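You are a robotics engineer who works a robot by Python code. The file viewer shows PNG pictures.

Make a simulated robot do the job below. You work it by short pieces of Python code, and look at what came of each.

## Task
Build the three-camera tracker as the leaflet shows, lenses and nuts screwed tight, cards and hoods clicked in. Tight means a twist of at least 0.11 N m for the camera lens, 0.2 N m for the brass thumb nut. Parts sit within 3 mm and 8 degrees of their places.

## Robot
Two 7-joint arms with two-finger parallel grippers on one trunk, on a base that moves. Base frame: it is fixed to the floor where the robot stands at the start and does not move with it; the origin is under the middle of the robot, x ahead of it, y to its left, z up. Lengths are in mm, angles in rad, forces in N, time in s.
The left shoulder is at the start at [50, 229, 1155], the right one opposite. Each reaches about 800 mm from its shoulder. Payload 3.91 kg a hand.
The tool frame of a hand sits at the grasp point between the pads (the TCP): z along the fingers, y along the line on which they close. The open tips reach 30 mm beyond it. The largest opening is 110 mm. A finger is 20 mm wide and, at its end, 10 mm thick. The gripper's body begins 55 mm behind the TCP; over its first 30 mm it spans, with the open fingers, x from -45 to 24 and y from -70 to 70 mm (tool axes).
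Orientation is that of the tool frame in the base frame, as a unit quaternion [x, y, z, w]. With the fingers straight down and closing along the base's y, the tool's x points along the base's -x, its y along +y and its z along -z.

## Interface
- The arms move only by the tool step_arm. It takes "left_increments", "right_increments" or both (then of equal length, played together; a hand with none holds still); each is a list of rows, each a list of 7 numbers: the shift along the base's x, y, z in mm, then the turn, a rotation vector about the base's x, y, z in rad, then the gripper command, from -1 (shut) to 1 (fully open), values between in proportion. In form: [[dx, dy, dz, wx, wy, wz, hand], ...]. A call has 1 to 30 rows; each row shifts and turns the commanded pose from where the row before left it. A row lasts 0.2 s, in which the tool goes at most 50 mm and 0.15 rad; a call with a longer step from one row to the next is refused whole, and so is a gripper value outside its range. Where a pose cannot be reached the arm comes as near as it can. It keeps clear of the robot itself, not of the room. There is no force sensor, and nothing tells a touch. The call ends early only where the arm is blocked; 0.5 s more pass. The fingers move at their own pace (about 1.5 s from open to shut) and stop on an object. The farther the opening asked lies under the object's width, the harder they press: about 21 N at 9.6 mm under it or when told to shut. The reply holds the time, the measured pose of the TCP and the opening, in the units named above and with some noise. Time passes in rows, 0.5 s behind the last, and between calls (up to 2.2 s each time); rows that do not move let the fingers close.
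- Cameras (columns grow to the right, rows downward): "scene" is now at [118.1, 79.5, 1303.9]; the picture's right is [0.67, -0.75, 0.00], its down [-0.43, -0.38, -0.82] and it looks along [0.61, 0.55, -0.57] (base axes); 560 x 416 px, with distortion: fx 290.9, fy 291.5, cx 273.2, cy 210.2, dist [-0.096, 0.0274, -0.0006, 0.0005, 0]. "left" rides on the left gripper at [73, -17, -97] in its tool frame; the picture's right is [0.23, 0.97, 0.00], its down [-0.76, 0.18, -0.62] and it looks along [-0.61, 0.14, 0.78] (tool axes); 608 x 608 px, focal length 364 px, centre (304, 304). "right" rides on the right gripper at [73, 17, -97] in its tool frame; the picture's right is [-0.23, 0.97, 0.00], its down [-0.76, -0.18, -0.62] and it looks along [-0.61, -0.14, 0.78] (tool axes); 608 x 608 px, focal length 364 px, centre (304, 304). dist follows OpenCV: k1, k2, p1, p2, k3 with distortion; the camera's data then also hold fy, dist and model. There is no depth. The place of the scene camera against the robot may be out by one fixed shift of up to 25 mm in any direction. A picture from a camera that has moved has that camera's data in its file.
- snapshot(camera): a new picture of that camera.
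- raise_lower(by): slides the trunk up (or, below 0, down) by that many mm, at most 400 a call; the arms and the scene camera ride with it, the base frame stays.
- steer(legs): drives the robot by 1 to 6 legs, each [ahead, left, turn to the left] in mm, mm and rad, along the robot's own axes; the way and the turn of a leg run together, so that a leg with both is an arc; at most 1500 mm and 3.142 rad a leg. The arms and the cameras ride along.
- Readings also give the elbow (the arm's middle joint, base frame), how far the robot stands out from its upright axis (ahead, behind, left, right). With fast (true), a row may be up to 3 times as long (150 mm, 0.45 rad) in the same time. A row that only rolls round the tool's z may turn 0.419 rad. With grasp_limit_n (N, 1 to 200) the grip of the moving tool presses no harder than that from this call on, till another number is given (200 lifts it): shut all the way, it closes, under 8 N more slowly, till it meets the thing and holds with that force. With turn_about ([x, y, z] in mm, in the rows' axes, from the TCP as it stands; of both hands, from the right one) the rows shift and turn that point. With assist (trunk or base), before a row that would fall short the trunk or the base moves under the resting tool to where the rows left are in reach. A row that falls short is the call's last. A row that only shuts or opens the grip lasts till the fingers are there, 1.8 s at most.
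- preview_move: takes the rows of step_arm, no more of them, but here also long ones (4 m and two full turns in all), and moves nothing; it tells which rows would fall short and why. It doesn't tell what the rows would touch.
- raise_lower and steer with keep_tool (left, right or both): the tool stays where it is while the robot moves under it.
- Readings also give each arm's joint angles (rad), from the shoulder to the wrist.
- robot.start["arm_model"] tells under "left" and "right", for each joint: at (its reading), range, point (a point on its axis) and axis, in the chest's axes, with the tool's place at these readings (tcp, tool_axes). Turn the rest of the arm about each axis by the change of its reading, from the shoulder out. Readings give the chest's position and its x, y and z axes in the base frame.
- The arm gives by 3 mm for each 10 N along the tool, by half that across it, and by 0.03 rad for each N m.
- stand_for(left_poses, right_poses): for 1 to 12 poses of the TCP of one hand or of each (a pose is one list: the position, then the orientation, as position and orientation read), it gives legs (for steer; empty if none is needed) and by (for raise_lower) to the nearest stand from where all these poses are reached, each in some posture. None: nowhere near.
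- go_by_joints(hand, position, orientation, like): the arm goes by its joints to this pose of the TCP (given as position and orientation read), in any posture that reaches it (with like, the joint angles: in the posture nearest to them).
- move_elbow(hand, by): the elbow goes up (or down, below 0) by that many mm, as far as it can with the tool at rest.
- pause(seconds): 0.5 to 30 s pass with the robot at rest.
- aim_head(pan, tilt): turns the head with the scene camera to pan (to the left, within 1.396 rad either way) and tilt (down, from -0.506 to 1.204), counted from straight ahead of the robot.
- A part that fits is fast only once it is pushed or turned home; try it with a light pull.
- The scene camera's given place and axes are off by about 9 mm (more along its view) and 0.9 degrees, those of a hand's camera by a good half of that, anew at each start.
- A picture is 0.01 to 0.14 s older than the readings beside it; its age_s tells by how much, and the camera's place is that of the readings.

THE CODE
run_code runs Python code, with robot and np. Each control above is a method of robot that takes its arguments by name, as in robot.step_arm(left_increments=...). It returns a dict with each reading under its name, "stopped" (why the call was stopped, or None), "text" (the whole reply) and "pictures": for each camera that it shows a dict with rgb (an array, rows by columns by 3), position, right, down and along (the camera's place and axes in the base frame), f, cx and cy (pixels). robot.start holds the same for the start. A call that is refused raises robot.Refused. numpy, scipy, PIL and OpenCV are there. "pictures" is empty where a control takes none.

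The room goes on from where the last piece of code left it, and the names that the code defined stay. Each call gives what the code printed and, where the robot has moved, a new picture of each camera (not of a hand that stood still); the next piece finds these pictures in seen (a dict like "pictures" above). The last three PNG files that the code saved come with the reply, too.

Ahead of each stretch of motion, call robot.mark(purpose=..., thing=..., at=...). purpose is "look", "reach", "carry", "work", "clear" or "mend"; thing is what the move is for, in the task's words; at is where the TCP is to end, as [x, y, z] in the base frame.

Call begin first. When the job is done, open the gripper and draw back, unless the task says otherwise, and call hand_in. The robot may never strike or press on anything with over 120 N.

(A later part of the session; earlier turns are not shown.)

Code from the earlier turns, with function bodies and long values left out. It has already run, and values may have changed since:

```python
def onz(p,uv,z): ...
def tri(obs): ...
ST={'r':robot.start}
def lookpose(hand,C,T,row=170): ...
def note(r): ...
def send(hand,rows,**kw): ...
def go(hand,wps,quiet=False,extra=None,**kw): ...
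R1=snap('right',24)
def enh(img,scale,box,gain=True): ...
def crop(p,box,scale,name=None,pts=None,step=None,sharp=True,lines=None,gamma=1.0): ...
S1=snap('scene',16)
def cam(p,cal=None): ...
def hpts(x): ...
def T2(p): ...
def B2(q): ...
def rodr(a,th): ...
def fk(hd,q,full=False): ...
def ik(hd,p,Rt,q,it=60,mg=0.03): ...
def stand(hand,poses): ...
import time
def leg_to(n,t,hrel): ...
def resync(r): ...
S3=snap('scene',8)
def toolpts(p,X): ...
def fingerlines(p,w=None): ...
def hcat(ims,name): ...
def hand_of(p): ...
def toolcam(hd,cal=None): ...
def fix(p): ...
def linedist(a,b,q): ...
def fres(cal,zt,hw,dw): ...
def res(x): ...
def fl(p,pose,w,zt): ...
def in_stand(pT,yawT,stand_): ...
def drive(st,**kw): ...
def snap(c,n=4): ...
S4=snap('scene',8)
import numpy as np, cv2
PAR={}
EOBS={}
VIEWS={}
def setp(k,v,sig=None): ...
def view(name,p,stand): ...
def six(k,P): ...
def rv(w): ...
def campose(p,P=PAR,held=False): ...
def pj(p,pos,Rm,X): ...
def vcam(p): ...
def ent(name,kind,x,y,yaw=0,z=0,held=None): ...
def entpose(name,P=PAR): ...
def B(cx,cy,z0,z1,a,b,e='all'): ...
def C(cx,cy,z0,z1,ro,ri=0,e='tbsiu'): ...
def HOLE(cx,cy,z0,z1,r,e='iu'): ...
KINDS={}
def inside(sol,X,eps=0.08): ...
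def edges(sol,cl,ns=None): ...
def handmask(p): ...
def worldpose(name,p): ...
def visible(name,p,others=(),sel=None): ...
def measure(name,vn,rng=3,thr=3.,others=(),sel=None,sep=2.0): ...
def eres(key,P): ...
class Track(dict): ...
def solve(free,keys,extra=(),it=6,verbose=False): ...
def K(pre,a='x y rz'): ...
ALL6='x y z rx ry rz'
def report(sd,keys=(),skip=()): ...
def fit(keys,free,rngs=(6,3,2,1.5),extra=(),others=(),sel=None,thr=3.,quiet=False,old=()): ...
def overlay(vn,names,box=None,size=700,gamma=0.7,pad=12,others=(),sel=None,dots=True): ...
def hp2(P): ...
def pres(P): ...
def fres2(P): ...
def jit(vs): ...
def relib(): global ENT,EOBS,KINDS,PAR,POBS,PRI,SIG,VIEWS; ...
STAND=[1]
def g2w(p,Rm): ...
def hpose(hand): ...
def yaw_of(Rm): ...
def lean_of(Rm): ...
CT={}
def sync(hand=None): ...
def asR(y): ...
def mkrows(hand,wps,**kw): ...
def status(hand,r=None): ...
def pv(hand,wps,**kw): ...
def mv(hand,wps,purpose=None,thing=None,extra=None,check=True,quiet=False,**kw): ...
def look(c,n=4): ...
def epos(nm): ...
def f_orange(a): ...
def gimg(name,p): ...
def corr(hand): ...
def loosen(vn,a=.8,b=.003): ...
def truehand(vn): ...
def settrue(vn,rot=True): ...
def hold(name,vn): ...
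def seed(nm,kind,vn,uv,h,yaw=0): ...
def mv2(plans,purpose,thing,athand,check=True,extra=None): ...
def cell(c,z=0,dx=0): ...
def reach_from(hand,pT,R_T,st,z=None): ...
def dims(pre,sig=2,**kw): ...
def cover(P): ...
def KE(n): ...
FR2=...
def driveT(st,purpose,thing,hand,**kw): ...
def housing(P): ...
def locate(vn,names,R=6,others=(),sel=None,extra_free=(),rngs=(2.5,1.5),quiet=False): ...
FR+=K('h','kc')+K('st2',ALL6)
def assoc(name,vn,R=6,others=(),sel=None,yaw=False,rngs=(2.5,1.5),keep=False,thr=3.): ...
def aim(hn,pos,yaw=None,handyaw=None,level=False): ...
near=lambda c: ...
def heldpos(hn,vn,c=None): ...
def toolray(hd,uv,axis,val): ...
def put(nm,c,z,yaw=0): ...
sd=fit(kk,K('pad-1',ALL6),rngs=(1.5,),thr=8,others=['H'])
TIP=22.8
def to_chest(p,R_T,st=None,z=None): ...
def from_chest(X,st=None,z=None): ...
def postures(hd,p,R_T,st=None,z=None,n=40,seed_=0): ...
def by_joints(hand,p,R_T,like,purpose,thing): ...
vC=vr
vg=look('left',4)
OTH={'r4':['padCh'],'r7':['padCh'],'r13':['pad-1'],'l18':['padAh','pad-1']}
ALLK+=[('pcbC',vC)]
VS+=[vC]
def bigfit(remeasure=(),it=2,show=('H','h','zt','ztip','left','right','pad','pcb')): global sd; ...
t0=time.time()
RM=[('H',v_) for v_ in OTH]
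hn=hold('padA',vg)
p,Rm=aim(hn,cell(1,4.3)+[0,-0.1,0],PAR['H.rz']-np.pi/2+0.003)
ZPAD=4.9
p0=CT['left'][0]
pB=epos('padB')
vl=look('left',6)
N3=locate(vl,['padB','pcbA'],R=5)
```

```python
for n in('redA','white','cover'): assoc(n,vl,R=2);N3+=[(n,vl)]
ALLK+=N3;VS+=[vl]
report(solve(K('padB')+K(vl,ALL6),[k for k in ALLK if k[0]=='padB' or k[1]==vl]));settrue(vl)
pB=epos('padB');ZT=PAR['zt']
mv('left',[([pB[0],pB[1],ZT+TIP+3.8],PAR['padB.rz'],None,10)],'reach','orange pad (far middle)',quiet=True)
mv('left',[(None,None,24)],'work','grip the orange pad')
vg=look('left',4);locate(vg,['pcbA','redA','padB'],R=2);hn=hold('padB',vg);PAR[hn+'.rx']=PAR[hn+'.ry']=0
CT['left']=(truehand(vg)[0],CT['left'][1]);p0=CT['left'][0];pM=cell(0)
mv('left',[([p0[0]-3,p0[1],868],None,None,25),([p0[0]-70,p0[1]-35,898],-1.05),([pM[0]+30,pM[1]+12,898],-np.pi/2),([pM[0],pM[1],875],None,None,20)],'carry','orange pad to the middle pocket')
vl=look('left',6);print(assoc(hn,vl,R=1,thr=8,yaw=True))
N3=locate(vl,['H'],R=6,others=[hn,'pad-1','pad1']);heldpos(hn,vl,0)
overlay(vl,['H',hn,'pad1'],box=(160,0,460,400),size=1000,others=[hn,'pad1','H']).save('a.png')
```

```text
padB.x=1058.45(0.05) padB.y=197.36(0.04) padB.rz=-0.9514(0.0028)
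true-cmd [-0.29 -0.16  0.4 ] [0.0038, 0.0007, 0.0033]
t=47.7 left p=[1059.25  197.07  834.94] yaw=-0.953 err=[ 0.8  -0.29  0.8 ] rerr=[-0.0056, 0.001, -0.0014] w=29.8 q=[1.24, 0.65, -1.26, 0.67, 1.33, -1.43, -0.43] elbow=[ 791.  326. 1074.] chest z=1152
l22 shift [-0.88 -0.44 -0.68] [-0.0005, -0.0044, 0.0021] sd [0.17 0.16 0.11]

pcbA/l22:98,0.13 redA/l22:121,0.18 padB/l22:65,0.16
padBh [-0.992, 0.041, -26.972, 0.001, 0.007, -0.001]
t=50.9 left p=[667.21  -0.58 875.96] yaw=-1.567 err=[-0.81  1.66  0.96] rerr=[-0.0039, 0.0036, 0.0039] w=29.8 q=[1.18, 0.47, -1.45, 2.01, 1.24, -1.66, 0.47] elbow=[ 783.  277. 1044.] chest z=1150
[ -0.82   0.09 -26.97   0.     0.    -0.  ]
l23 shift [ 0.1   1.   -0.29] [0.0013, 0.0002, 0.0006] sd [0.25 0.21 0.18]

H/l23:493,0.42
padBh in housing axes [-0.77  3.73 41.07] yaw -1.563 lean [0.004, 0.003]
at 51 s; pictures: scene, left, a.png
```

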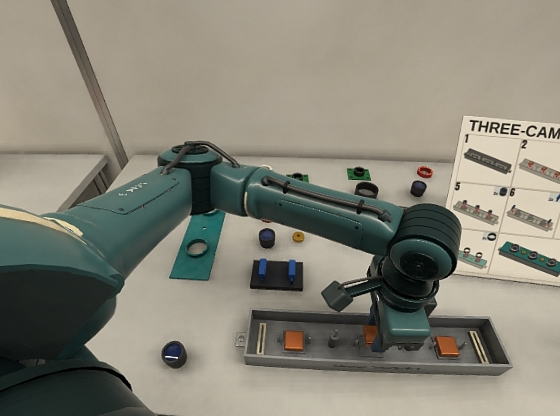

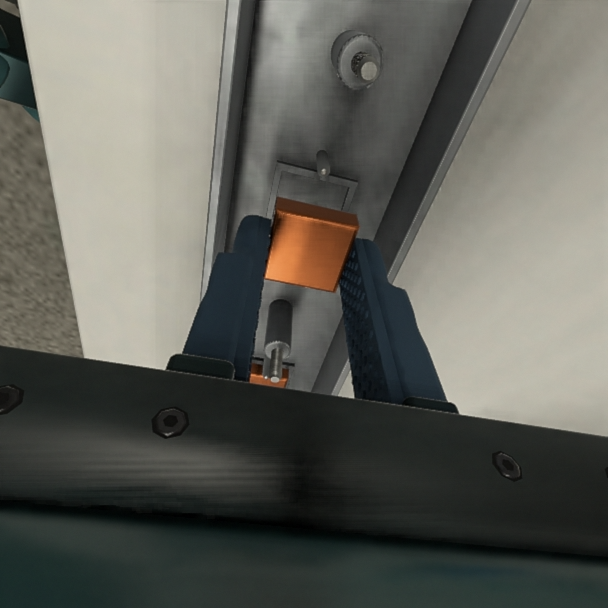

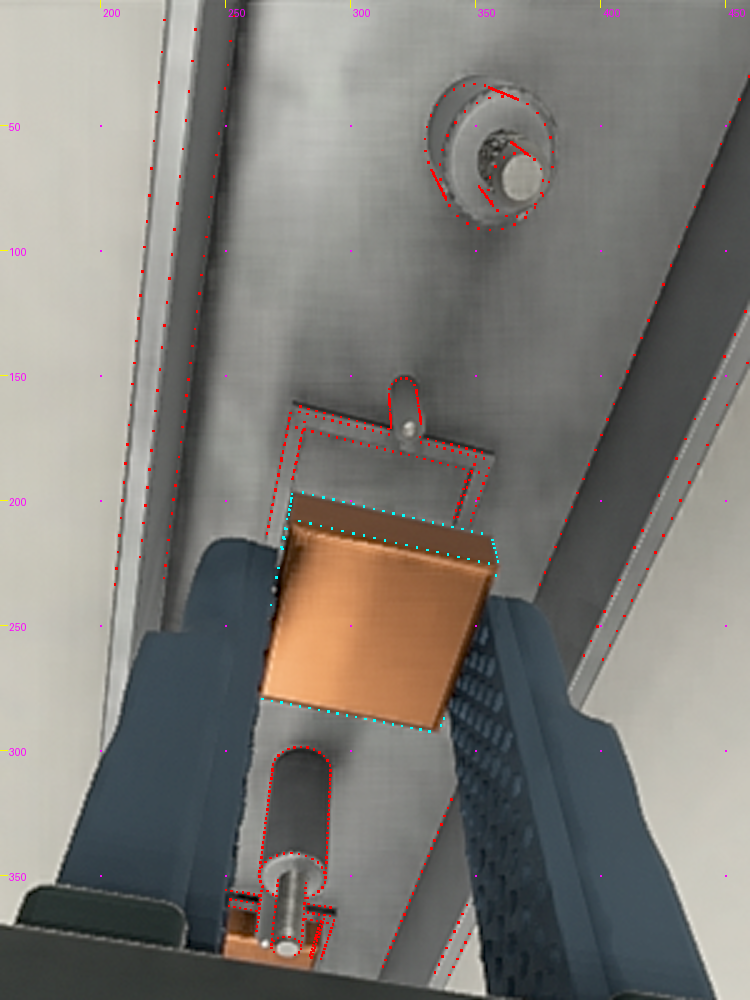

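```python
dims('h',0.5,tc=2.4,pc=1.1)
def housing(P):
    g=lambda k:P['h.'+k];L,W,H,w,f=g('L'),g('W'),g('H'),g('w'),g('f');S=[]
    S+=[B(0,0,0,f,W-2*w,L-2*w,'t')]
    for s in(-1,1):
        S+=[B(s*(W-w)/2,0,0,H,w,L,'tby'),B(0,s*(L-w)/2,0,H,W,w,'tbx')]
        S+=[C(0,s*g('pit')/2,f,g('sH'),g('sr'),0,'tbs'),C(0,s*g('pit')/2,g('sH'),g('tH')-1,g('tr'),0,'s'),C(0,s*g('pit')/2,g('sH'),g('tH'),g('tc'),0,'t')]
        for s2 in(-1,1):
            S+=[B(0,s*g('ky')+s2*(g('kb')+g('kd'))/4,f,g('kH'),g('ka'),(g('kb')-g('kd'))/2,'tx'),B(s2*(g('ka')+g('kc'))/4,s*g('ky'),f,g('kH'),(g('ka')-g('kc'))/2,g('kb'),'ty')]
    for c in(-1,0,1):
        y=c*g('pit');a=g('pi');pw=g('pw')
        for s in(-1,1):
            S+=[B(s*(a+pw)/2,y,f,g('ph'),pw,a+2*pw,'tby'),B(0,y+s*(a+pw)/2,f,g('ph'),a+2*pw,pw,'tbx'),C(0,y+s*P['pcb.hp'],f,g('pH')-2,g('pr'),0,'sb'),C(0,y+s*P['pcb.hp'],f,g('pH'),g('pc'),0,'t')]
    return S
KINDS['house']=housing
for k in [k for k in EOBS if k[0]=='H']: measure('H',k[1],1.5,2,OTH.get(k[1],[]))
posts=lambda X:(np.abs(X[:,0])<8)&(np.abs(X[:,1])<165)&((X[:,2]>9)|(np.abs(np.abs(X[:,1])-62.5)<8))
def locateH(vn,others,c=None,R=4,quiet=False):
    sel=None if c is None else near(c)
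    for k in K(vn,ALL6): PAR[k]=0
    locate(vn,['H'],R=R,others=others,sel=sel,rngs=(2.5,),quiet=True)
    o=assoc('H',vn,R=2.5,others=others,sel=lambda X:posts(X)|(np.abs(X[:,1])>170)&(np.abs(X[:,0])<30),rngs=(1.5,))
    if o is not None: PAR[vn+'.y']-=o[1]-PAR['H.y']
    for rg in(1.5,1.5): measure('H',vn,rg,2,others,sel);sd=solve(K(vn,ALL6),[('H',vn)],it=3)
    if not quiet: print(vn,'shift',six(vn,PAR)[:3],np.round(six(vn,PAR)[3:],4).tolist(),'sd',np.round([sd[k] for k in K(vn,'x y z')],2),'res %.2f'%np.median(np.abs(eres(('H',vn),PAR))))
OTH[vl]=[hn,'pad-1','pad1'];locateH(vl,OTH[vl]);ALLK+=[('H',vl)];VS+=[vl];FR+=K('h','tc pc')
RM=[('H',v_) for v_ in OTH];bigfit(RM,it=2,show=());bigfit(RM,it=2,show=('h','H'))
heldpos(hn,vl,0)
overlay(vl,['H',hn],box=(230,10,410,400),size=1400,others=[hn,'pad1','pad-1']).save('a.png')
```

```text
l23 shift [-0.03 -0.01 -0.43] [0.0028, -0.0007, 0.001] sd [0.26 0.23 0.19] res 0.39

H/r4:1010,0.41 H/r7:665,0.22 H/r13:1049,0.31 H/l18:748,0.28 H/l23:560,0.37
H.x=667.99(0.56) H.y=-2.28(0.61) H.rz=-0.0041(0.0014) h.L=398.94(0.34) h.W=79.67(0.12) h.H=38.89(0.17) h.w=3.45(0.03) h.f=3.71(0.20) h.pit=124.79(0.11) h.pi=31.15(0.16) h.pw=2.65(0.09) h.ph=6.53(0.24) h.pr=2.38(0.07) h.pH=24.70(0.31) h.sr=6.70(0.05) h.sH=38.06(0.26) h.tr=2.81(0.10) h.tH=56.84(0.26) h.ky=177.76(0.15) h.kb=10.94(0.07) h.kH=12.68(0.36) h.ka=53.54(0.21) h.kd=3.54(0.07) h.kc=46.38(0.33) h.tc=2.02(0.10) h.pc=1.13(0.15)
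H/r4:967,0.41 H/r7:674,0.24 H/r13:1046,0.30 H/l18:716,0.27 H/l23:566,0.36
padBh in housing axes [-0.78  2.85 40.75] yaw -1.562 lean [0.002, 0.002]
at 51 s; pictures: a.png
```

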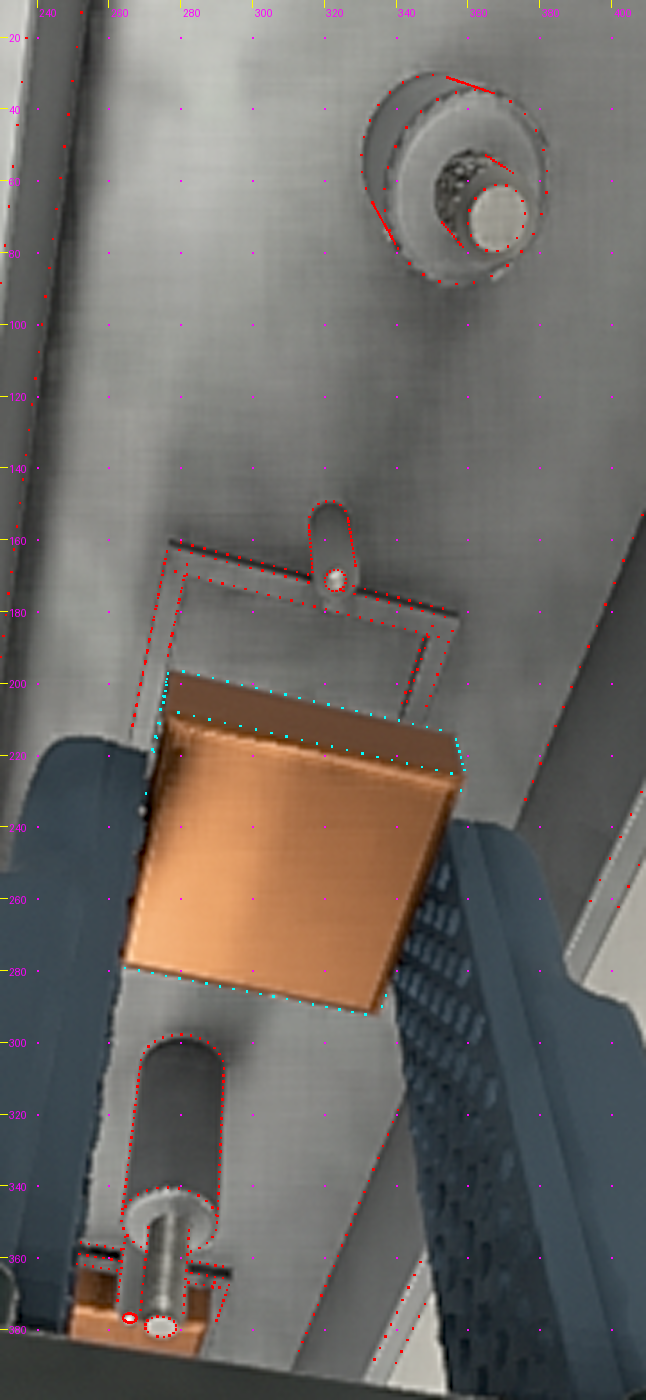

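```python
def usetrue(vn,rot=True):
    hd=VIEWS[vn]['cam'];p,Rm=truehand(vn);CT[hd]=(p,Rm if rot else CT[hd][1])
print(assoc(hn,vl,R=1,thr=8,keep=True));PAR[hn+'.y']=0.05
usetrue(vl)
p,Rm=aim(hn,cell(0,9.5),PAR['H.rz']-np.pi/2)
mv('left',[(p+[0,0,15],Rm,None,15),(p,Rm,None,8)],'carry','orange pad to the middle pocket')
vl=look('left',6);locateH(vl,[hn,'pad-1','pad1'],0);heldpos(hn,vl,0)
overlay(vl,['H',hn],box=(220,20,420,380),size=1100,others=[hn]).save('a.png')
```

```text
[ -0.82   0.11 -26.97   0.     0.    -0.  ]
t=52.2 left p=[668.26  -4.53 843.46] yaw=-1.580 err=[ 0.32 -1.42 -0.54] rerr=[-0.0035, -0.0012, -0.0059] w=29.8 q=[1.14, 0.46, -1.5, 1.96, 1.17, -1.61, 0.43] elbow=[ 778.  276. 1033.] chest z=1150
l24 shift [-0.44  1.04  0.36] [0.0016, -0.003, -0.0008] sd [0.16 0.16 0.12] res 0.36
padBh in housing axes [ 0.24 -0.28  9.26] yaw -1.578 lean [-0.004, 0.002]
at 52 s; pictures: scene, left, a.png
```

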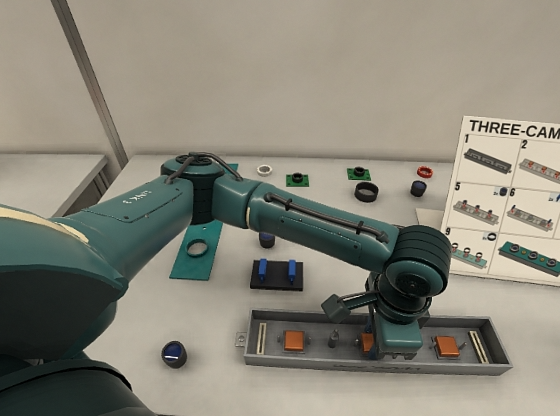

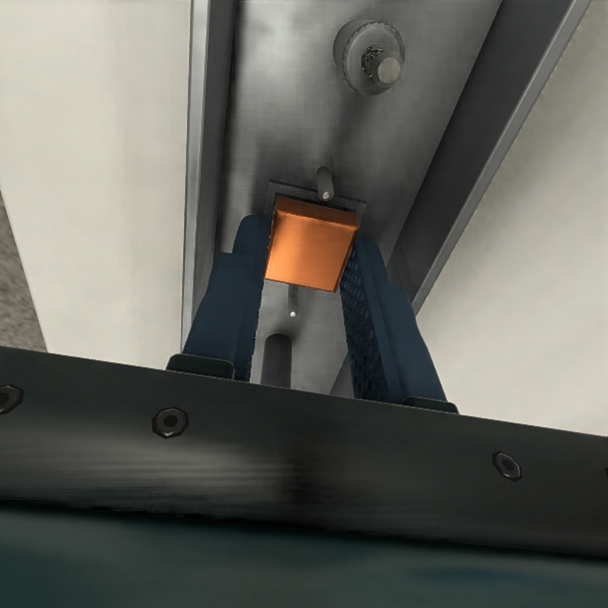

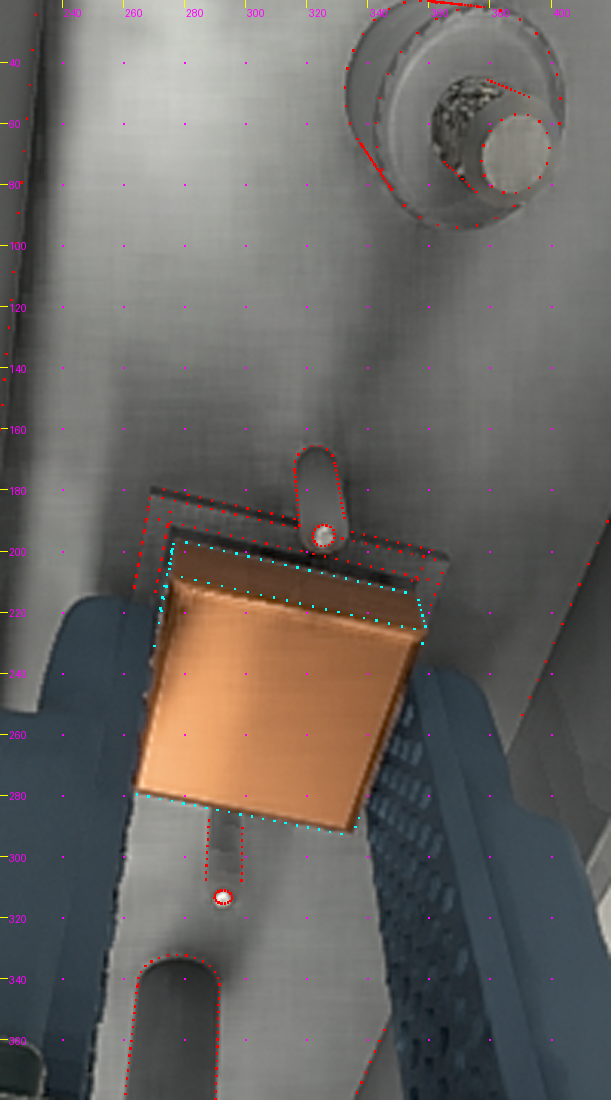

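```python
usetrue(vl,False)
p,Rm=aim(hn,cell(0,4.0),PAR['H.rz']-np.pi/2+0.004)
mv('left',[([p[0],p[1],CT['left'][0][2]-0.7],Rm,None,3),(p,Rm,None,2)],'carry','orange pad into the middle pocket',ease=False)
vl=look('left',6);locateH(vl,[hn,'pad-1','pad1'],0);print(assoc(hn,vl,R=1,thr=8));heldpos(hn,vl,0)
overlay(vl,['H',hn],box=(230,140,400,320),size=700,others=[hn]).save('a.png')
```

```text
t=53.2 left p=[666.99  -3.16 839.2 ] yaw=-1.572 err=[-0.95 -0.05  0.7 ] rerr=[-0.0045, 0.0006, -0.0017] w=29.8 q=[1.13, 0.46, -1.5, 1.96, 1.16, -1.6, 0.44] elbow=[ 776.  277. 1028.] chest z=1150
l25 shift [0.68 0.34 0.49] [0.0018, -0.0037, -0.0006] sd [0.15 0.15 0.11] res 0.42
[ -0.58   0.2  -26.97   0.     0.    -0.  ]
padBh in housing axes [0.15 0.4  5.13] yaw -1.569 lean [-0.003, 0.003]
at 53 s; pictures: scene, left, a.png
```

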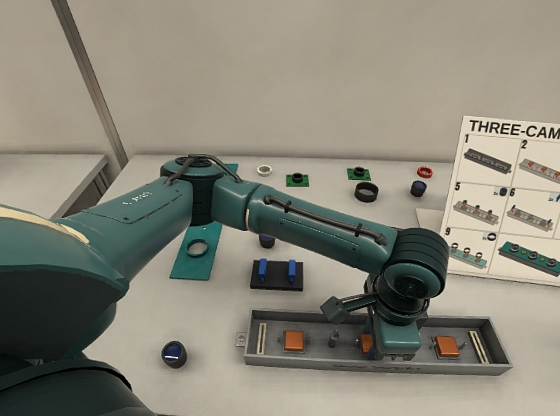

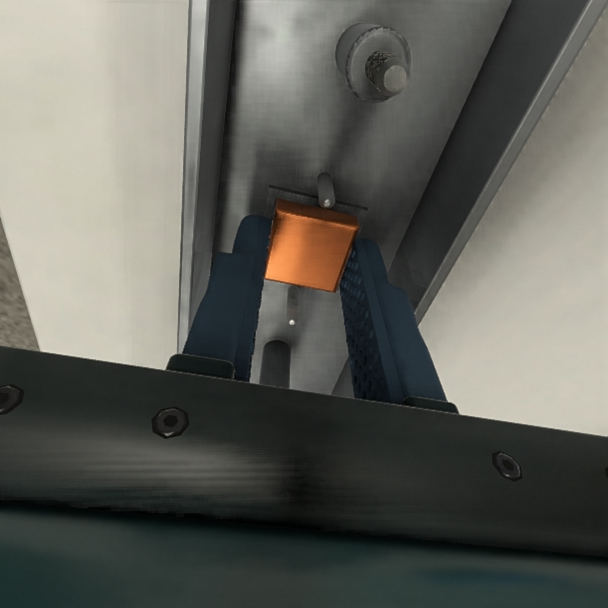

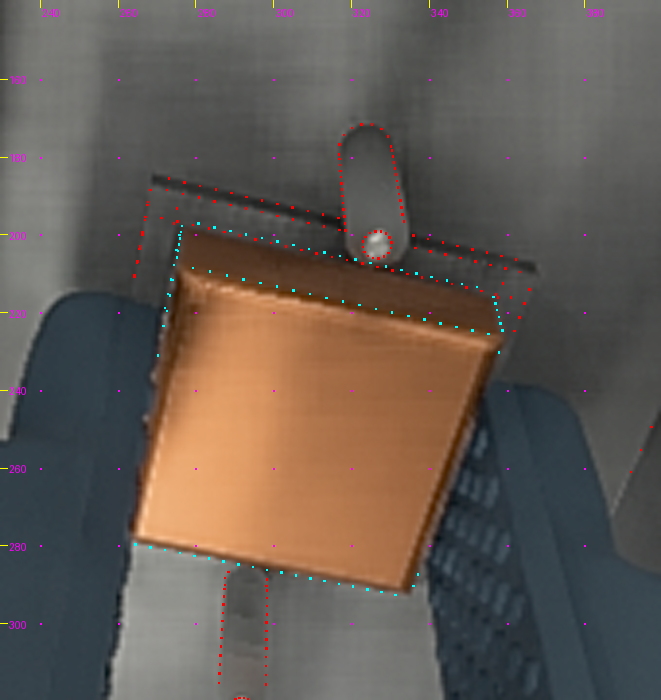

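```python
ent('pad0','pad',0,0);put('pad0',0,ZPAD);put('pad1',1,ZPAD);put('pad-1',-1,ZPAD)
mv('left',[(None,None,37)],'clear','orange pad in the middle pocket',quiet=True)
vr=look('right',4);locate(vr,['pcbC'],R=4);usetrue(vr);print(CT['right'][0])
pC=epos('pcbC');ZT=PAR['zt'];p0=CT['left'][0]
mv2({'left':([([p0[0],p0[1],890],None,None,25),([800,400,985],-0.8,46)],{}),
     'right':([([pC[0],pC[1],ZT+TIP+5],np.pi/2+PAR['pcbC.rz'],None,8)],{})},'reach','camera board (right)','right')
mv('right',[(None,None,20)],'work','grip the camera board')
vg=look('right',6);locate(vg,['pcbC'],R=2);hn=hold('pcbC',vg)
overlay(vg,[hn],size=900).save('a.png')
```

```text
r26 shift [-0.07 -0.15 -0.01] [0.0003, -0.0003, -0.0011] sd [0.38 0.35 0.29]

pcbC/r26:294,0.20
[ 639.07 -406.78  868.53]
t=57.0 left p=[801.44 399.19 984.93] yaw=-0.810 err=[ 1.44 -0.81 -0.07] rerr=[-0.0064, -0.0043, -0.0097] w=45.2 q=[1.24, 1.9, -1.24, 2.16, 1.67, -1.52, -0.01] elbow=[ 575.  601. 1186.] chest z=1153
t=57.0 right p=[ 641.12 -408.35  836.18] yaw=1.601 err=[-0.08  0.27  0.86] rerr=[0.0, -0.0007, 0.0012] w=45.6 q=[1.63, 0.75, -2.1, 1.31, 1.76, -1.11, -1.62] elbow=[ 371. -383. 1157.] chest z=1153
t=57.7 right p=[ 641.18 -408.49  836.18] yaw=1.601 err=[-0.02  0.13  0.85] rerr=[-0.0, -0.0008, 0.0012] w=29.4 q=[1.63, 0.75, -2.1, 1.31, 1.76, -1.11, -1.62] elbow=[ 371. -383. 1157.] chest z=1153
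r27 shift [-0.08 -0.75 -0.21] [-0.0003, -0.0, -0.0002] sd [0.34 0.22 0.26]

pcbC/r27:237,0.24
pcbCh [0.658, -0.092, -28.42, 0.001, -0.0, -1.572]
at 58 s; pictures: scene, right, left, a.png
```

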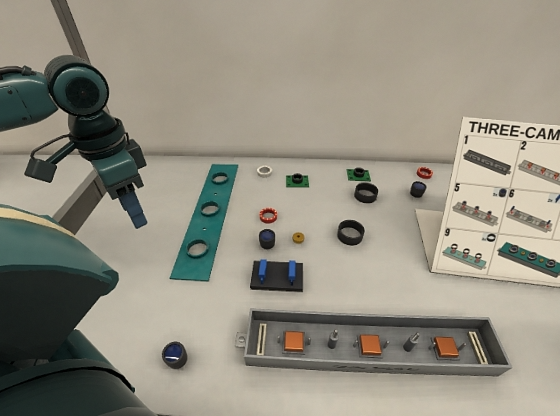

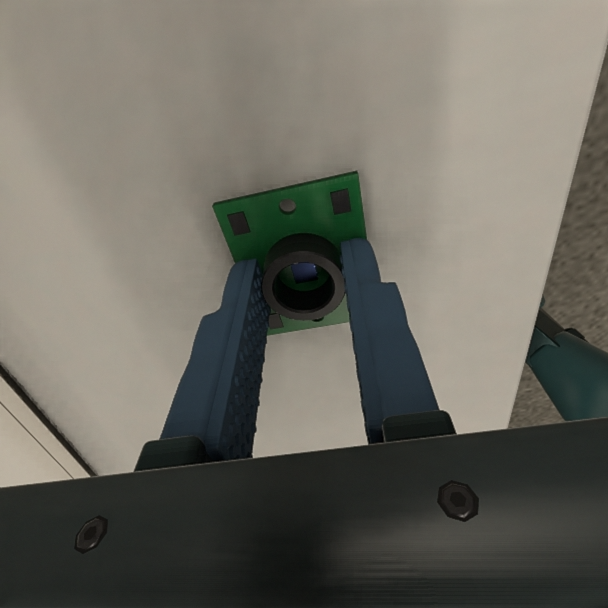

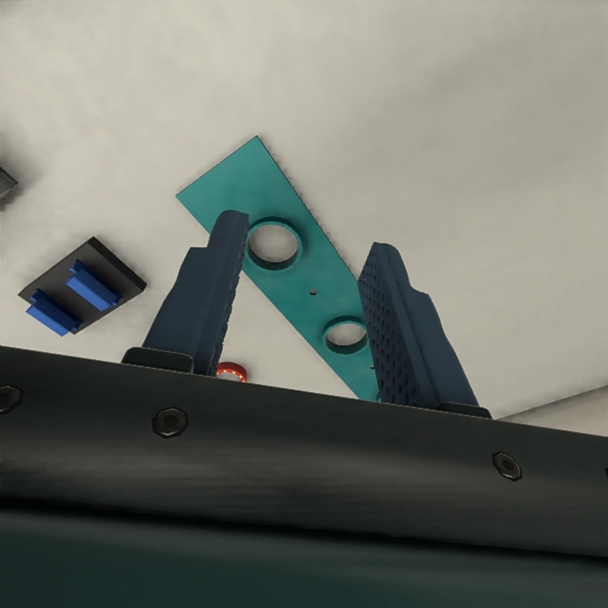

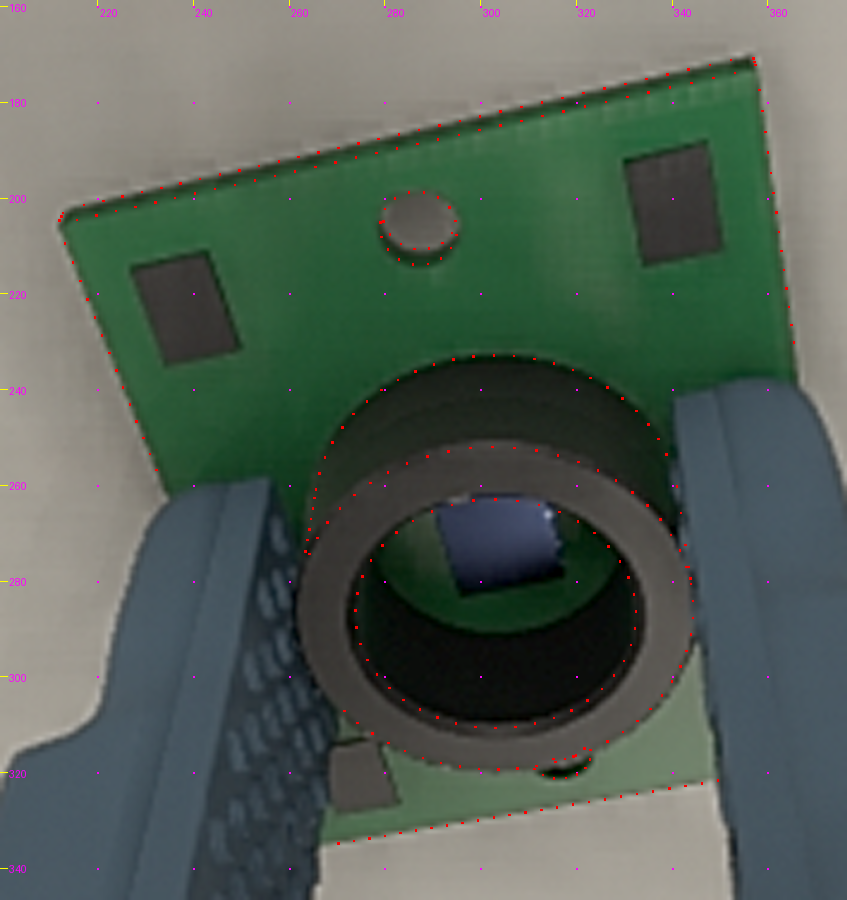

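```python
PAR['pcb.ri']=10.8;PAR['pcb.hr']=2.9
ks=[('pcbC',v_) for v_ in('r1','r2','r16','r27','R4')]+[('pcbA','l21')]
fit(ks,K('pcb','a b h H ro ri hr')+jit(['r27','r16']),rngs=(1.5,1.5));hn=hold('pcbC',vg);PAR[hn+'.rx']=PAR[hn+'.ry']=0
usetrue(vg,False);p0=CT['right'][0];p,Rm=aim(hn,cell(0,42),PAR['H.rz'])
mv('right',[([p0[0],p0[1]+3,872],None,None,25),([p0[0]+8,p0[1]+80,908],None),([p[0],p[1]-15,908],Rm),([p[0],p[1],895],None,None,15),(p,None,None,15)],'carry','camera board to the middle pins')
vr=look('right',6);print(assoc(hn,vr,R=1,yaw=True,keep=True));PADS=['pad-1','pad0','pad1']
locateH(vr,[hn]+PADS,R=5);heldpos(hn,vr,0)
overlay(vr,['H',hn],box=(170,0,440,450),size=1300,others=[hn]+PADS).save('a.png')
```

```text
pcb.a=49.64(0.06) pcb.b=61.71(0.08) pcb.h=2.64(0.05) pcb.H=16.49(0.06) pcb.ro=14.59(0.04) pcb.ri=10.80(0.05) pcb.hr=2.78(0.08)
pcbC/r1:350,0.11 pcbC/r2:277,0.15 pcbC/r16:282,0.18 pcbC/r27:253,0.21 pcbC/R4:272,0.11 pcbA/l21:246,0.11
pcbCh [0.661, -0.089, -28.381, 0.001, 0.0, -1.572]
t=61.1 right p=[669.29  -3.41 877.21] yaw=1.575 err=[ 1.39 -0.47 -0.69] rerr=[-0.0007, 0.0043, 0.0067] w=29.1 q=[1.74, 0.03, -2.0, 1.74, 1.68, -1.13, -0.45] elbow=[ 538. -235. 1196.] chest z=1150
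[  0.68  -0.1  -28.38   0.     0.    -1.57]
r28 shift [ 0.17 -1.57 -0.3 ] [0.0006, -0.0014, 0.0] sd [0.23 0.18 0.17] res 0.42
pcbCh in housing axes [ 1.61 -1.96 41.08] yaw 0.007 lean [0.003, 0.0]
at 61 s; pictures: scene, right, a.png
```

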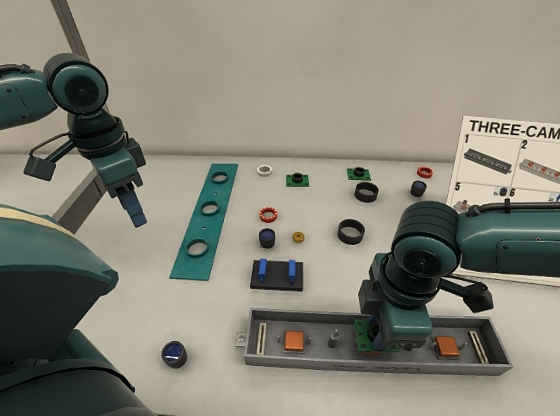

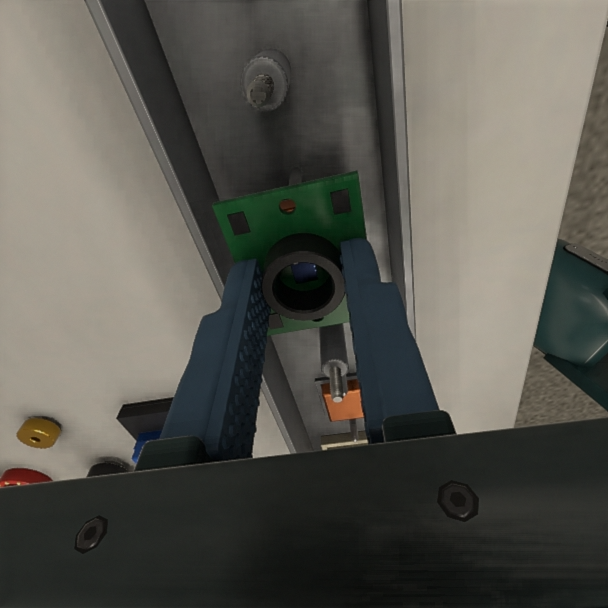

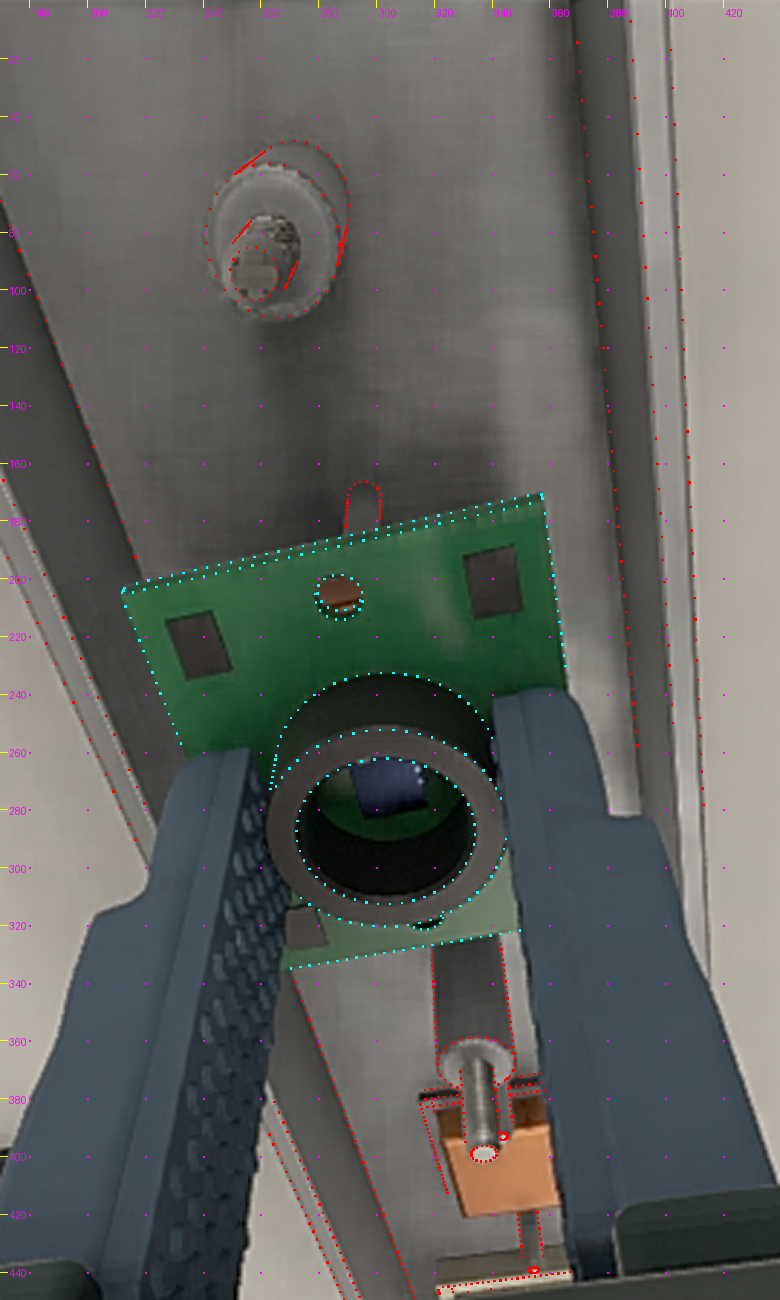

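```python
usetrue(vr)
p,Rm=aim(hn,cell(0,25.5),PAR['H.rz'])
mv('right',[(p+[0,0,7],Rm,None,6),(p,Rm,None,5)],'carry','camera board onto the middle pins',ease=False)
vr=look('right',6);locateH(vr,[hn]+PADS,0,R=3);heldpos(hn,vr,0)
overlay(vr,['H',hn],box=(230,140,380,260),size=800,others=[hn]+PADS).save('a.png')
```

```text
t=62.2 right p=[667.6   -1.78 860.99] yaw=1.567 err=[-0.3   1.18 -0.41] rerr=[-0.0007, 0.0052, -0.0006] w=29.1 q=[1.71, 0.02, -2.03, 1.73, 1.66, -1.11, -0.43] elbow=[ 537. -235. 1186.] chest z=1150
r29 shift [ 0.54 -0.67  0.45] [-0.0002, -0.0021, -0.0006] sd [0.19 0.17 0.14] res 0.37
pcbCh in housing axes [ 0.39  0.46 25.57] yaw -0.001 lean [0.003, 0.001]
at 62 s; pictures: scene, right, a.png
```

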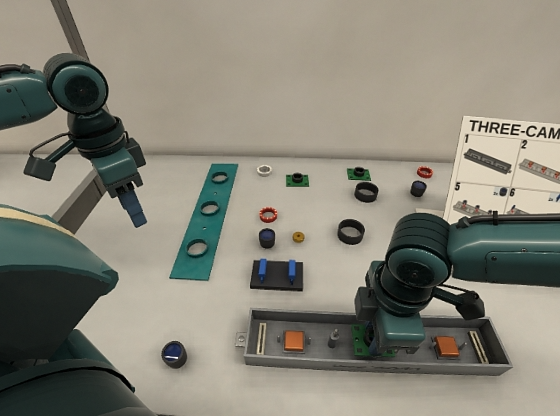

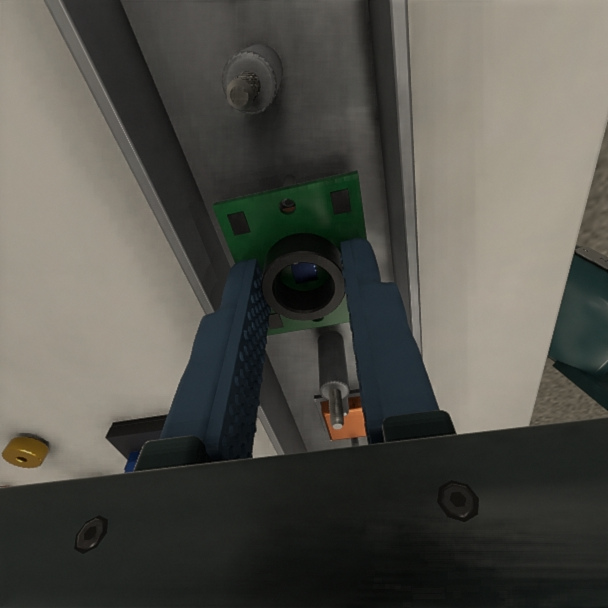

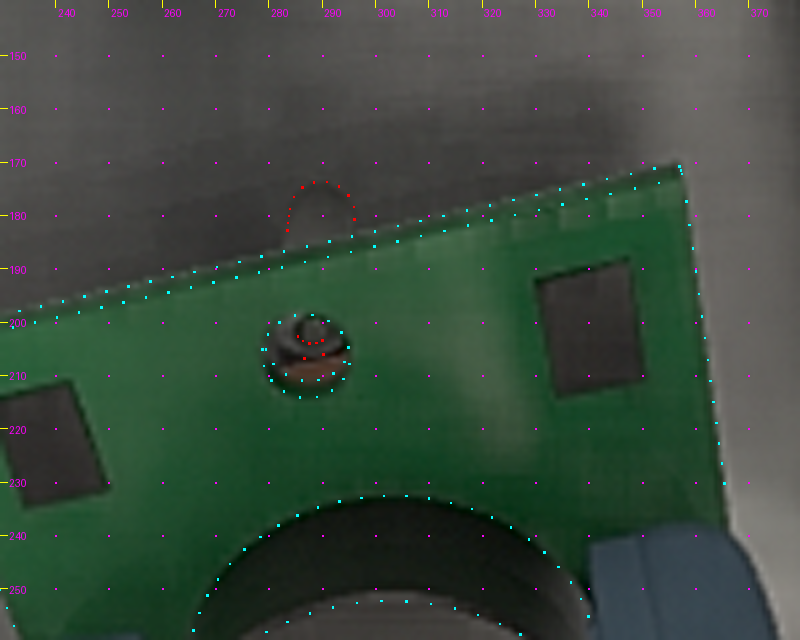

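```python
usetrue(vr,False)
p,Rm=aim(hn,cell(0,14.0),PAR['H.rz'])
mv('right',[(p+[0,0,9.5],Rm,None,3),(p,Rm,None,3.5)],'carry','camera board onto the middle pins',ease=False)
vr=look('right',6);print(assoc(hn,vr,R=1,yaw=True));locateH(vr,[hn]+PADS,0,R=3);heldpos(hn,vr,0)
overlay(vr,['H',hn],box=(200,140,400,350),size=800,others=[hn]+PADS).save('a.png')
```

```text
t=63.2 right p=[667.79  -1.85 852.75] yaw=1.566 err=[-0.1   1.11  2.84] rerr=[-0.0021, 0.0021, -0.0016] w=29.1 q=[1.69, 0.01, -2.04, 1.72, 1.63, -1.1, -0.43] elbow=[ 540. -231. 1178.] chest z=1150
[  0.73  -0.08 -28.38   0.     0.    -1.57]
r30 shift [ 0.46 -1.44 -0.05] [-0.0002, -0.0009, 0.0009] sd [0.16 0.14 0.12] res 0.39
pcbCh in housing axes [ 0.35 -0.41 16.79] yaw -0.001 lean [0.001, 0.002]
at 63 s; pictures: scene, right, a.png
```

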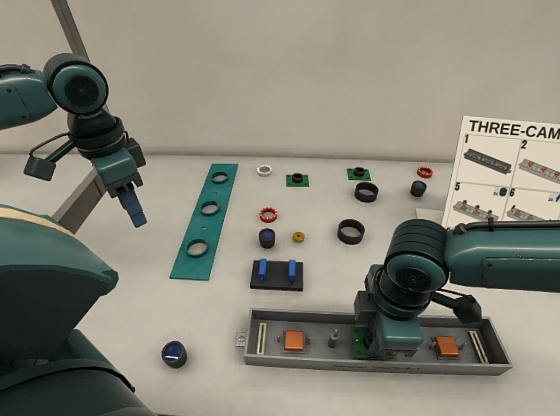

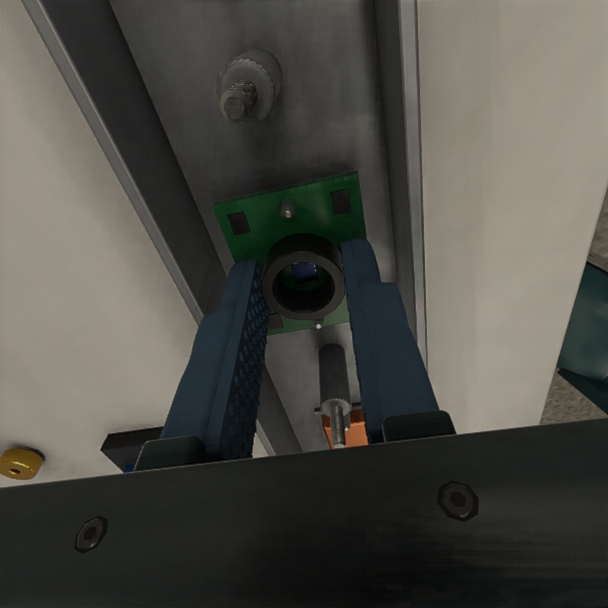

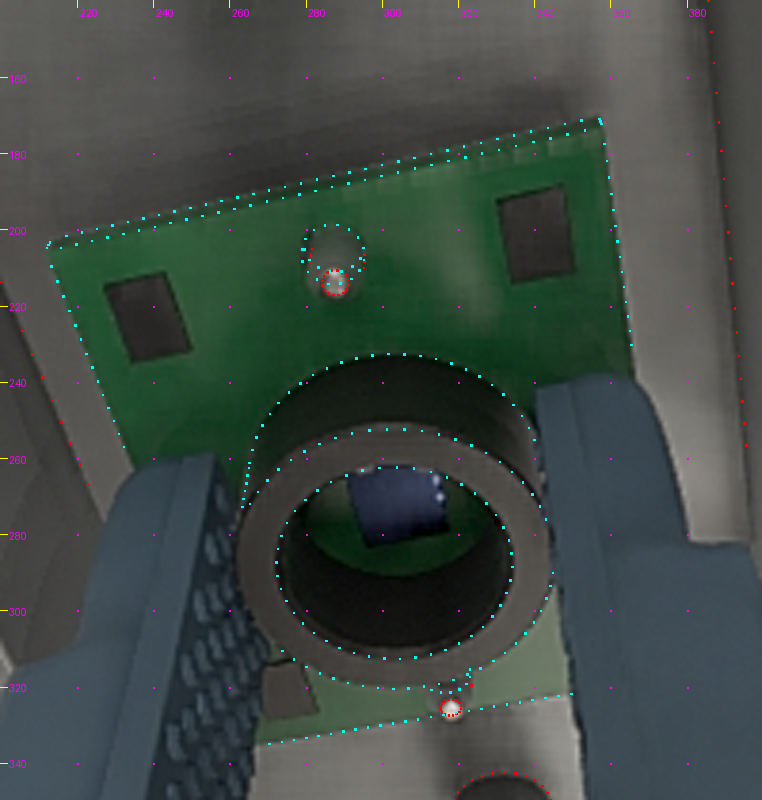

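```python
ZPCB=16.8
ent('pcb0','pcb',0,0);put('pcb0',0,ZPCB)
p0=CT['right'][0]
mv('right',[(p0+[0,0,2.2],None,None,3),(None,None,38)],'clear','camera board on the middle pins',quiet=True,ease=False)
mv('right',[([p0[0],p0[1],905],None,None,25),([450,-230,990],0.3,46)],'clear','camera board on the middle pins')
vs=look('scene',8)
hcat([crop(VIEWS[vs],(400,100,500,290),4.5),crop(S4,(345,100,445,290),4.5),crop(S1,(395,105,475,250),5.5),crop(S3,(365,50,425,190),5.5)],'a.png')
crop(R1,(50,0,220,340),3).save('b.png')
```

```text
t=67.2 right p=[ 448.58 -227.78  991.7 ] yaw=0.298 err=[-1.42  2.22  1.7 ] rerr=[0.0052, -0.0018, -0.0023] w=46.0 q=[2.24, 1.27, -2.15, 2.5, 1.74, -1.46, 0.34] elbow=[ 196. -390. 1210.] chest z=1152
at 67 s; pictures: scene, right, a.png, b.png
```

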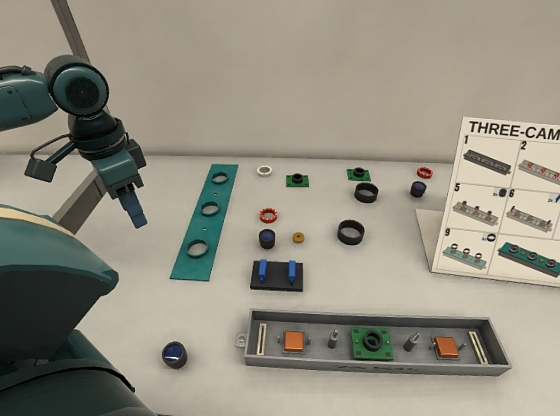

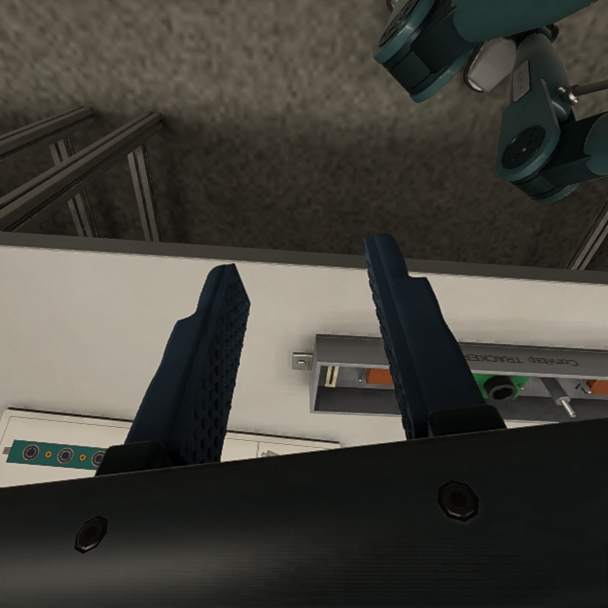

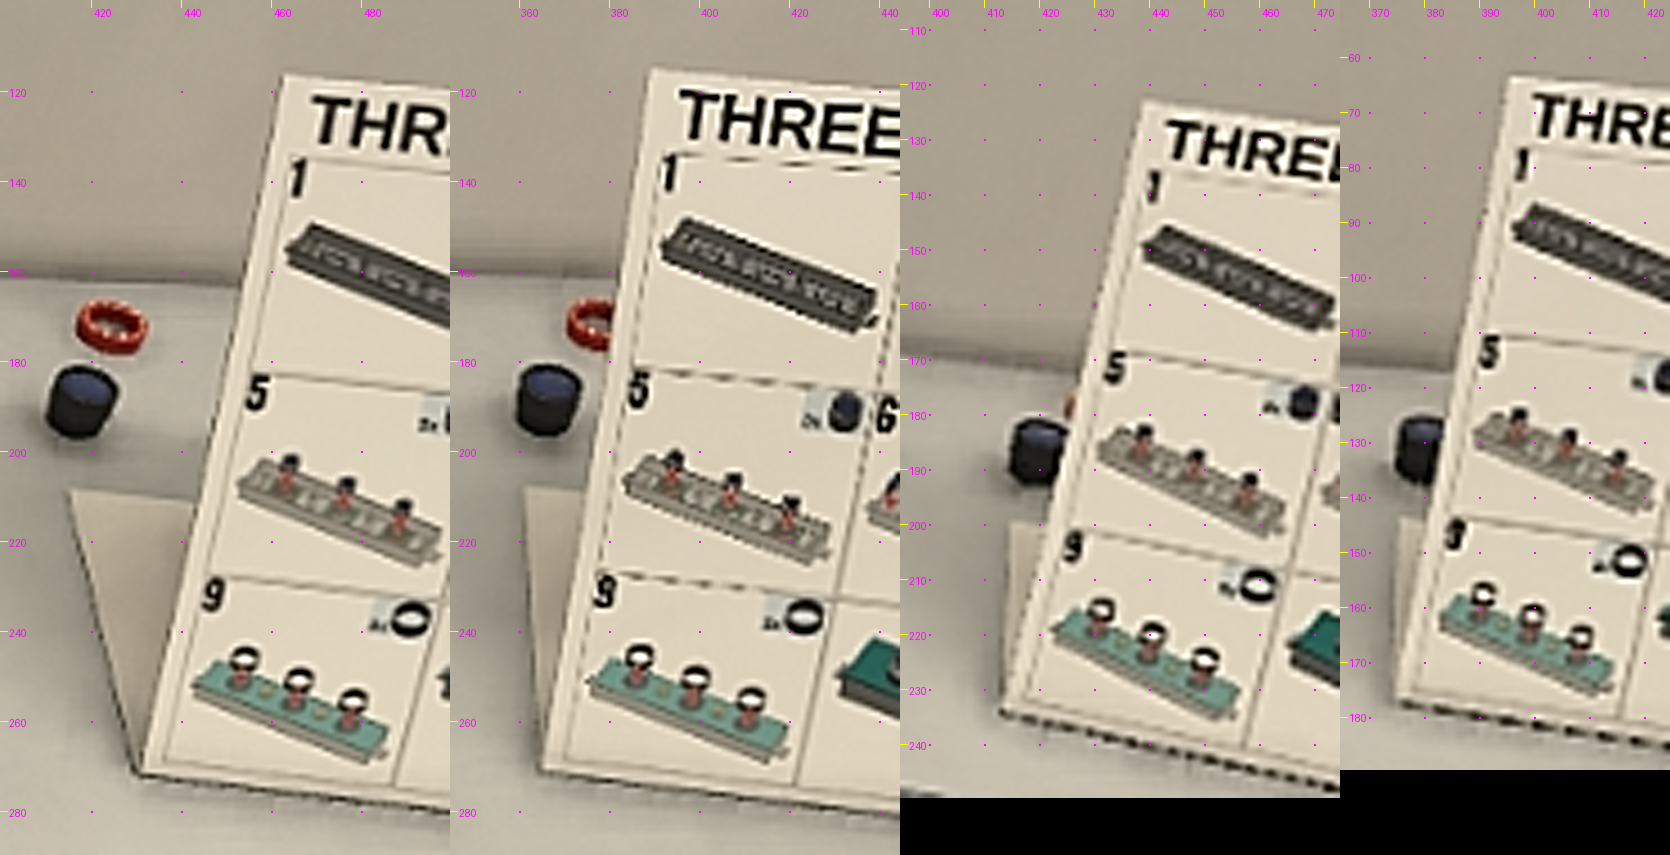

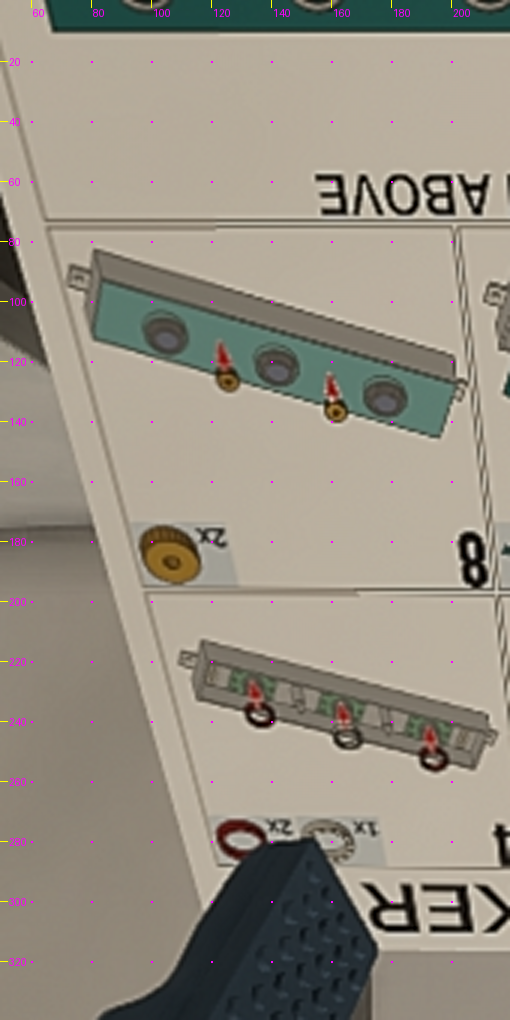

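```python
V=lambda n:vcam(VIEWS[n])
TL,e=tri([(V(vs),(462.3,116)),(V('S4'),(389.3,115)),(V('S1'),(438.7,123)),(V('S3'),(395.5,63.5))]);print(TL,e)
BL=onz(V(vs),(430.5,271.5),PAR['zt']+2);FT=onz(V(vs),(415,208.5),PAR['zt']+2);BR=onz(V('R4'),(103,130),PAR['zt']+2);print(BL,FT,BR,onz(V('R0'),(241,436),PAR['zt']+2))
TR=TL+BR-BL;print(TR)
print('back edge',onz(V(vs),(300,159),PAR['zt']),onz(V('l21'),(600,335),PAR['zt']),onz(V('l21'),(480,389),PAR['zt']))
print('front edge',onz(V('R4'),(441,20),PAR['zt']),onz(V('r4'),(500,440),PAR['zt']),onz(V('l18'),(85,355),PAR['zt']))
print(tri([(V('S4'),(21,40)),(V('S1'),(186,5))]),tri([(V('S4'),(88,160)),(V('s6'),(125,160))]))
```

```text
[ 972.81 -169.26 1071.26] [array([0. , 0.1]), array([ 0.1, -0.2]), array([-0.1, -0.1]), array([0. , 0.2])]
[ 823.71 -153.01  809.53] [1012.25 -174.56  809.53] [ 774.46 -565.22  809.53] [ 773.61 -563.7   809.53]
[ 923.56 -581.47 1071.26]
back edge [1220.96  110.54  807.53] [1226.7   275.68  807.53] [1227.45  202.32  807.53]
front edge [ 547.46 -573.49  807.53] [549.2  114.82 807.53] [548.64 -20.62 807.53]
(array([ 820.7 ,  386.26, 1283.44]), [array([-87.4, -56.4]), array([24.5, 27.5])]) (array([1220.06,  674.78,  795.48]), [array([0. , 0.2]), array([-0. , -0.2])])
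at 67 s; pictures: none, as the robot has not moved
```

```python
S2st=(345,88,-1.309)
for nm,p,y in(('pcbB',epos('pcbB'),-1.62),('c-1',cell(-1),-1.57)):
    print(nm,[reach_from('left',[p[0],p[1],z],y,S2st,1085) for z in(836,905)],[len(postures('left',[p[0],p[1],z],y,S2st,1085,n=10)) for z in(836,905)])
driveT(S2st,'reach','camera board (far right)','left')
def trunk(by,**kw):
    z0=ST['r']['chest position'][2];r=robot.raise_lower(by=float(by),**kw);ST['r']=r;dz=r['chest position'][2]-z0
    for hd in CT:
        if kw.get('keep_tool') not in(hd,'both'): CT[hd]=(CT[hd][0]+[0,0,dz],CT[hd][1])
        status(hd)
    if 'short' in r['text'] or r['stopped']: print(r['text'])
trunk(-65,keep_tool='left')
ST['r']=robot.aim_head(pan=1.0,tilt=0.6)
```

```text
pcbB [([[-150.0, 225.0, 0.0], [0.0, 0.0, -0.262]], 0.0), ([[-150.0, 225.0, 0.0], [0.0, 0.0, -0.262]], 0.0)] [5, 7]
c-1 ['ok', 'ok'] [3, 3]
leg [ 41.82 -20.26  -0.79] stop None  chest T [ 345.07   84.1  1153.1 ] hrel -1.3094 [278.0, 222.1, -0.878] [0. 0. 1.]
t=69.7 left p=[864.73 -53.44 983.87] yaw=-1.594 err=[ 2.35  1.99 -1.13] rerr=[-0.0047, -0.0015, -0.0079] w=45.2 q=[1.24, 1.9, -1.24, 2.16, 1.67, -1.53, -0.01] elbow=[ 845.  245. 1188.] chest z=1153
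t=69.7 right p=[ 173.14 -248.78  991.01] yaw=-0.488 err=[3.95 3.85 1.01] rerr=[0.0051, -0.0045, -0.0012] w=46.0 q=[2.24, 1.27, -2.15, 2.49, 1.74, -1.46, 0.34] elbow=[-122. -185. 1211.] chest z=1153
t=71.3 left p=[865.21 -54.61 984.73] yaw=-1.595 err=[ 2.83  0.83 -0.27] rerr=[-0.0045, 0.0002, -0.0083] w=45.2 q=[1.33, 1.87, -1.08, 2.12, 1.77, -1.75, 0.0] elbow=[ 854.  241. 1113.] chest z=1089
t=71.3 right p=[ 172.78 -250.29  927.19] yaw=-0.487 err=[3.59 2.34 1.49] rerr=[0.0037, -0.0047, 0.0] w=46.0 q=[2.23, 1.27, -2.15, 2.49, 1.73, -1.46, 0.34] elbow=[-122. -187. 1148.] chest z=1089
at 73 s; pictures: scene, right, left
```

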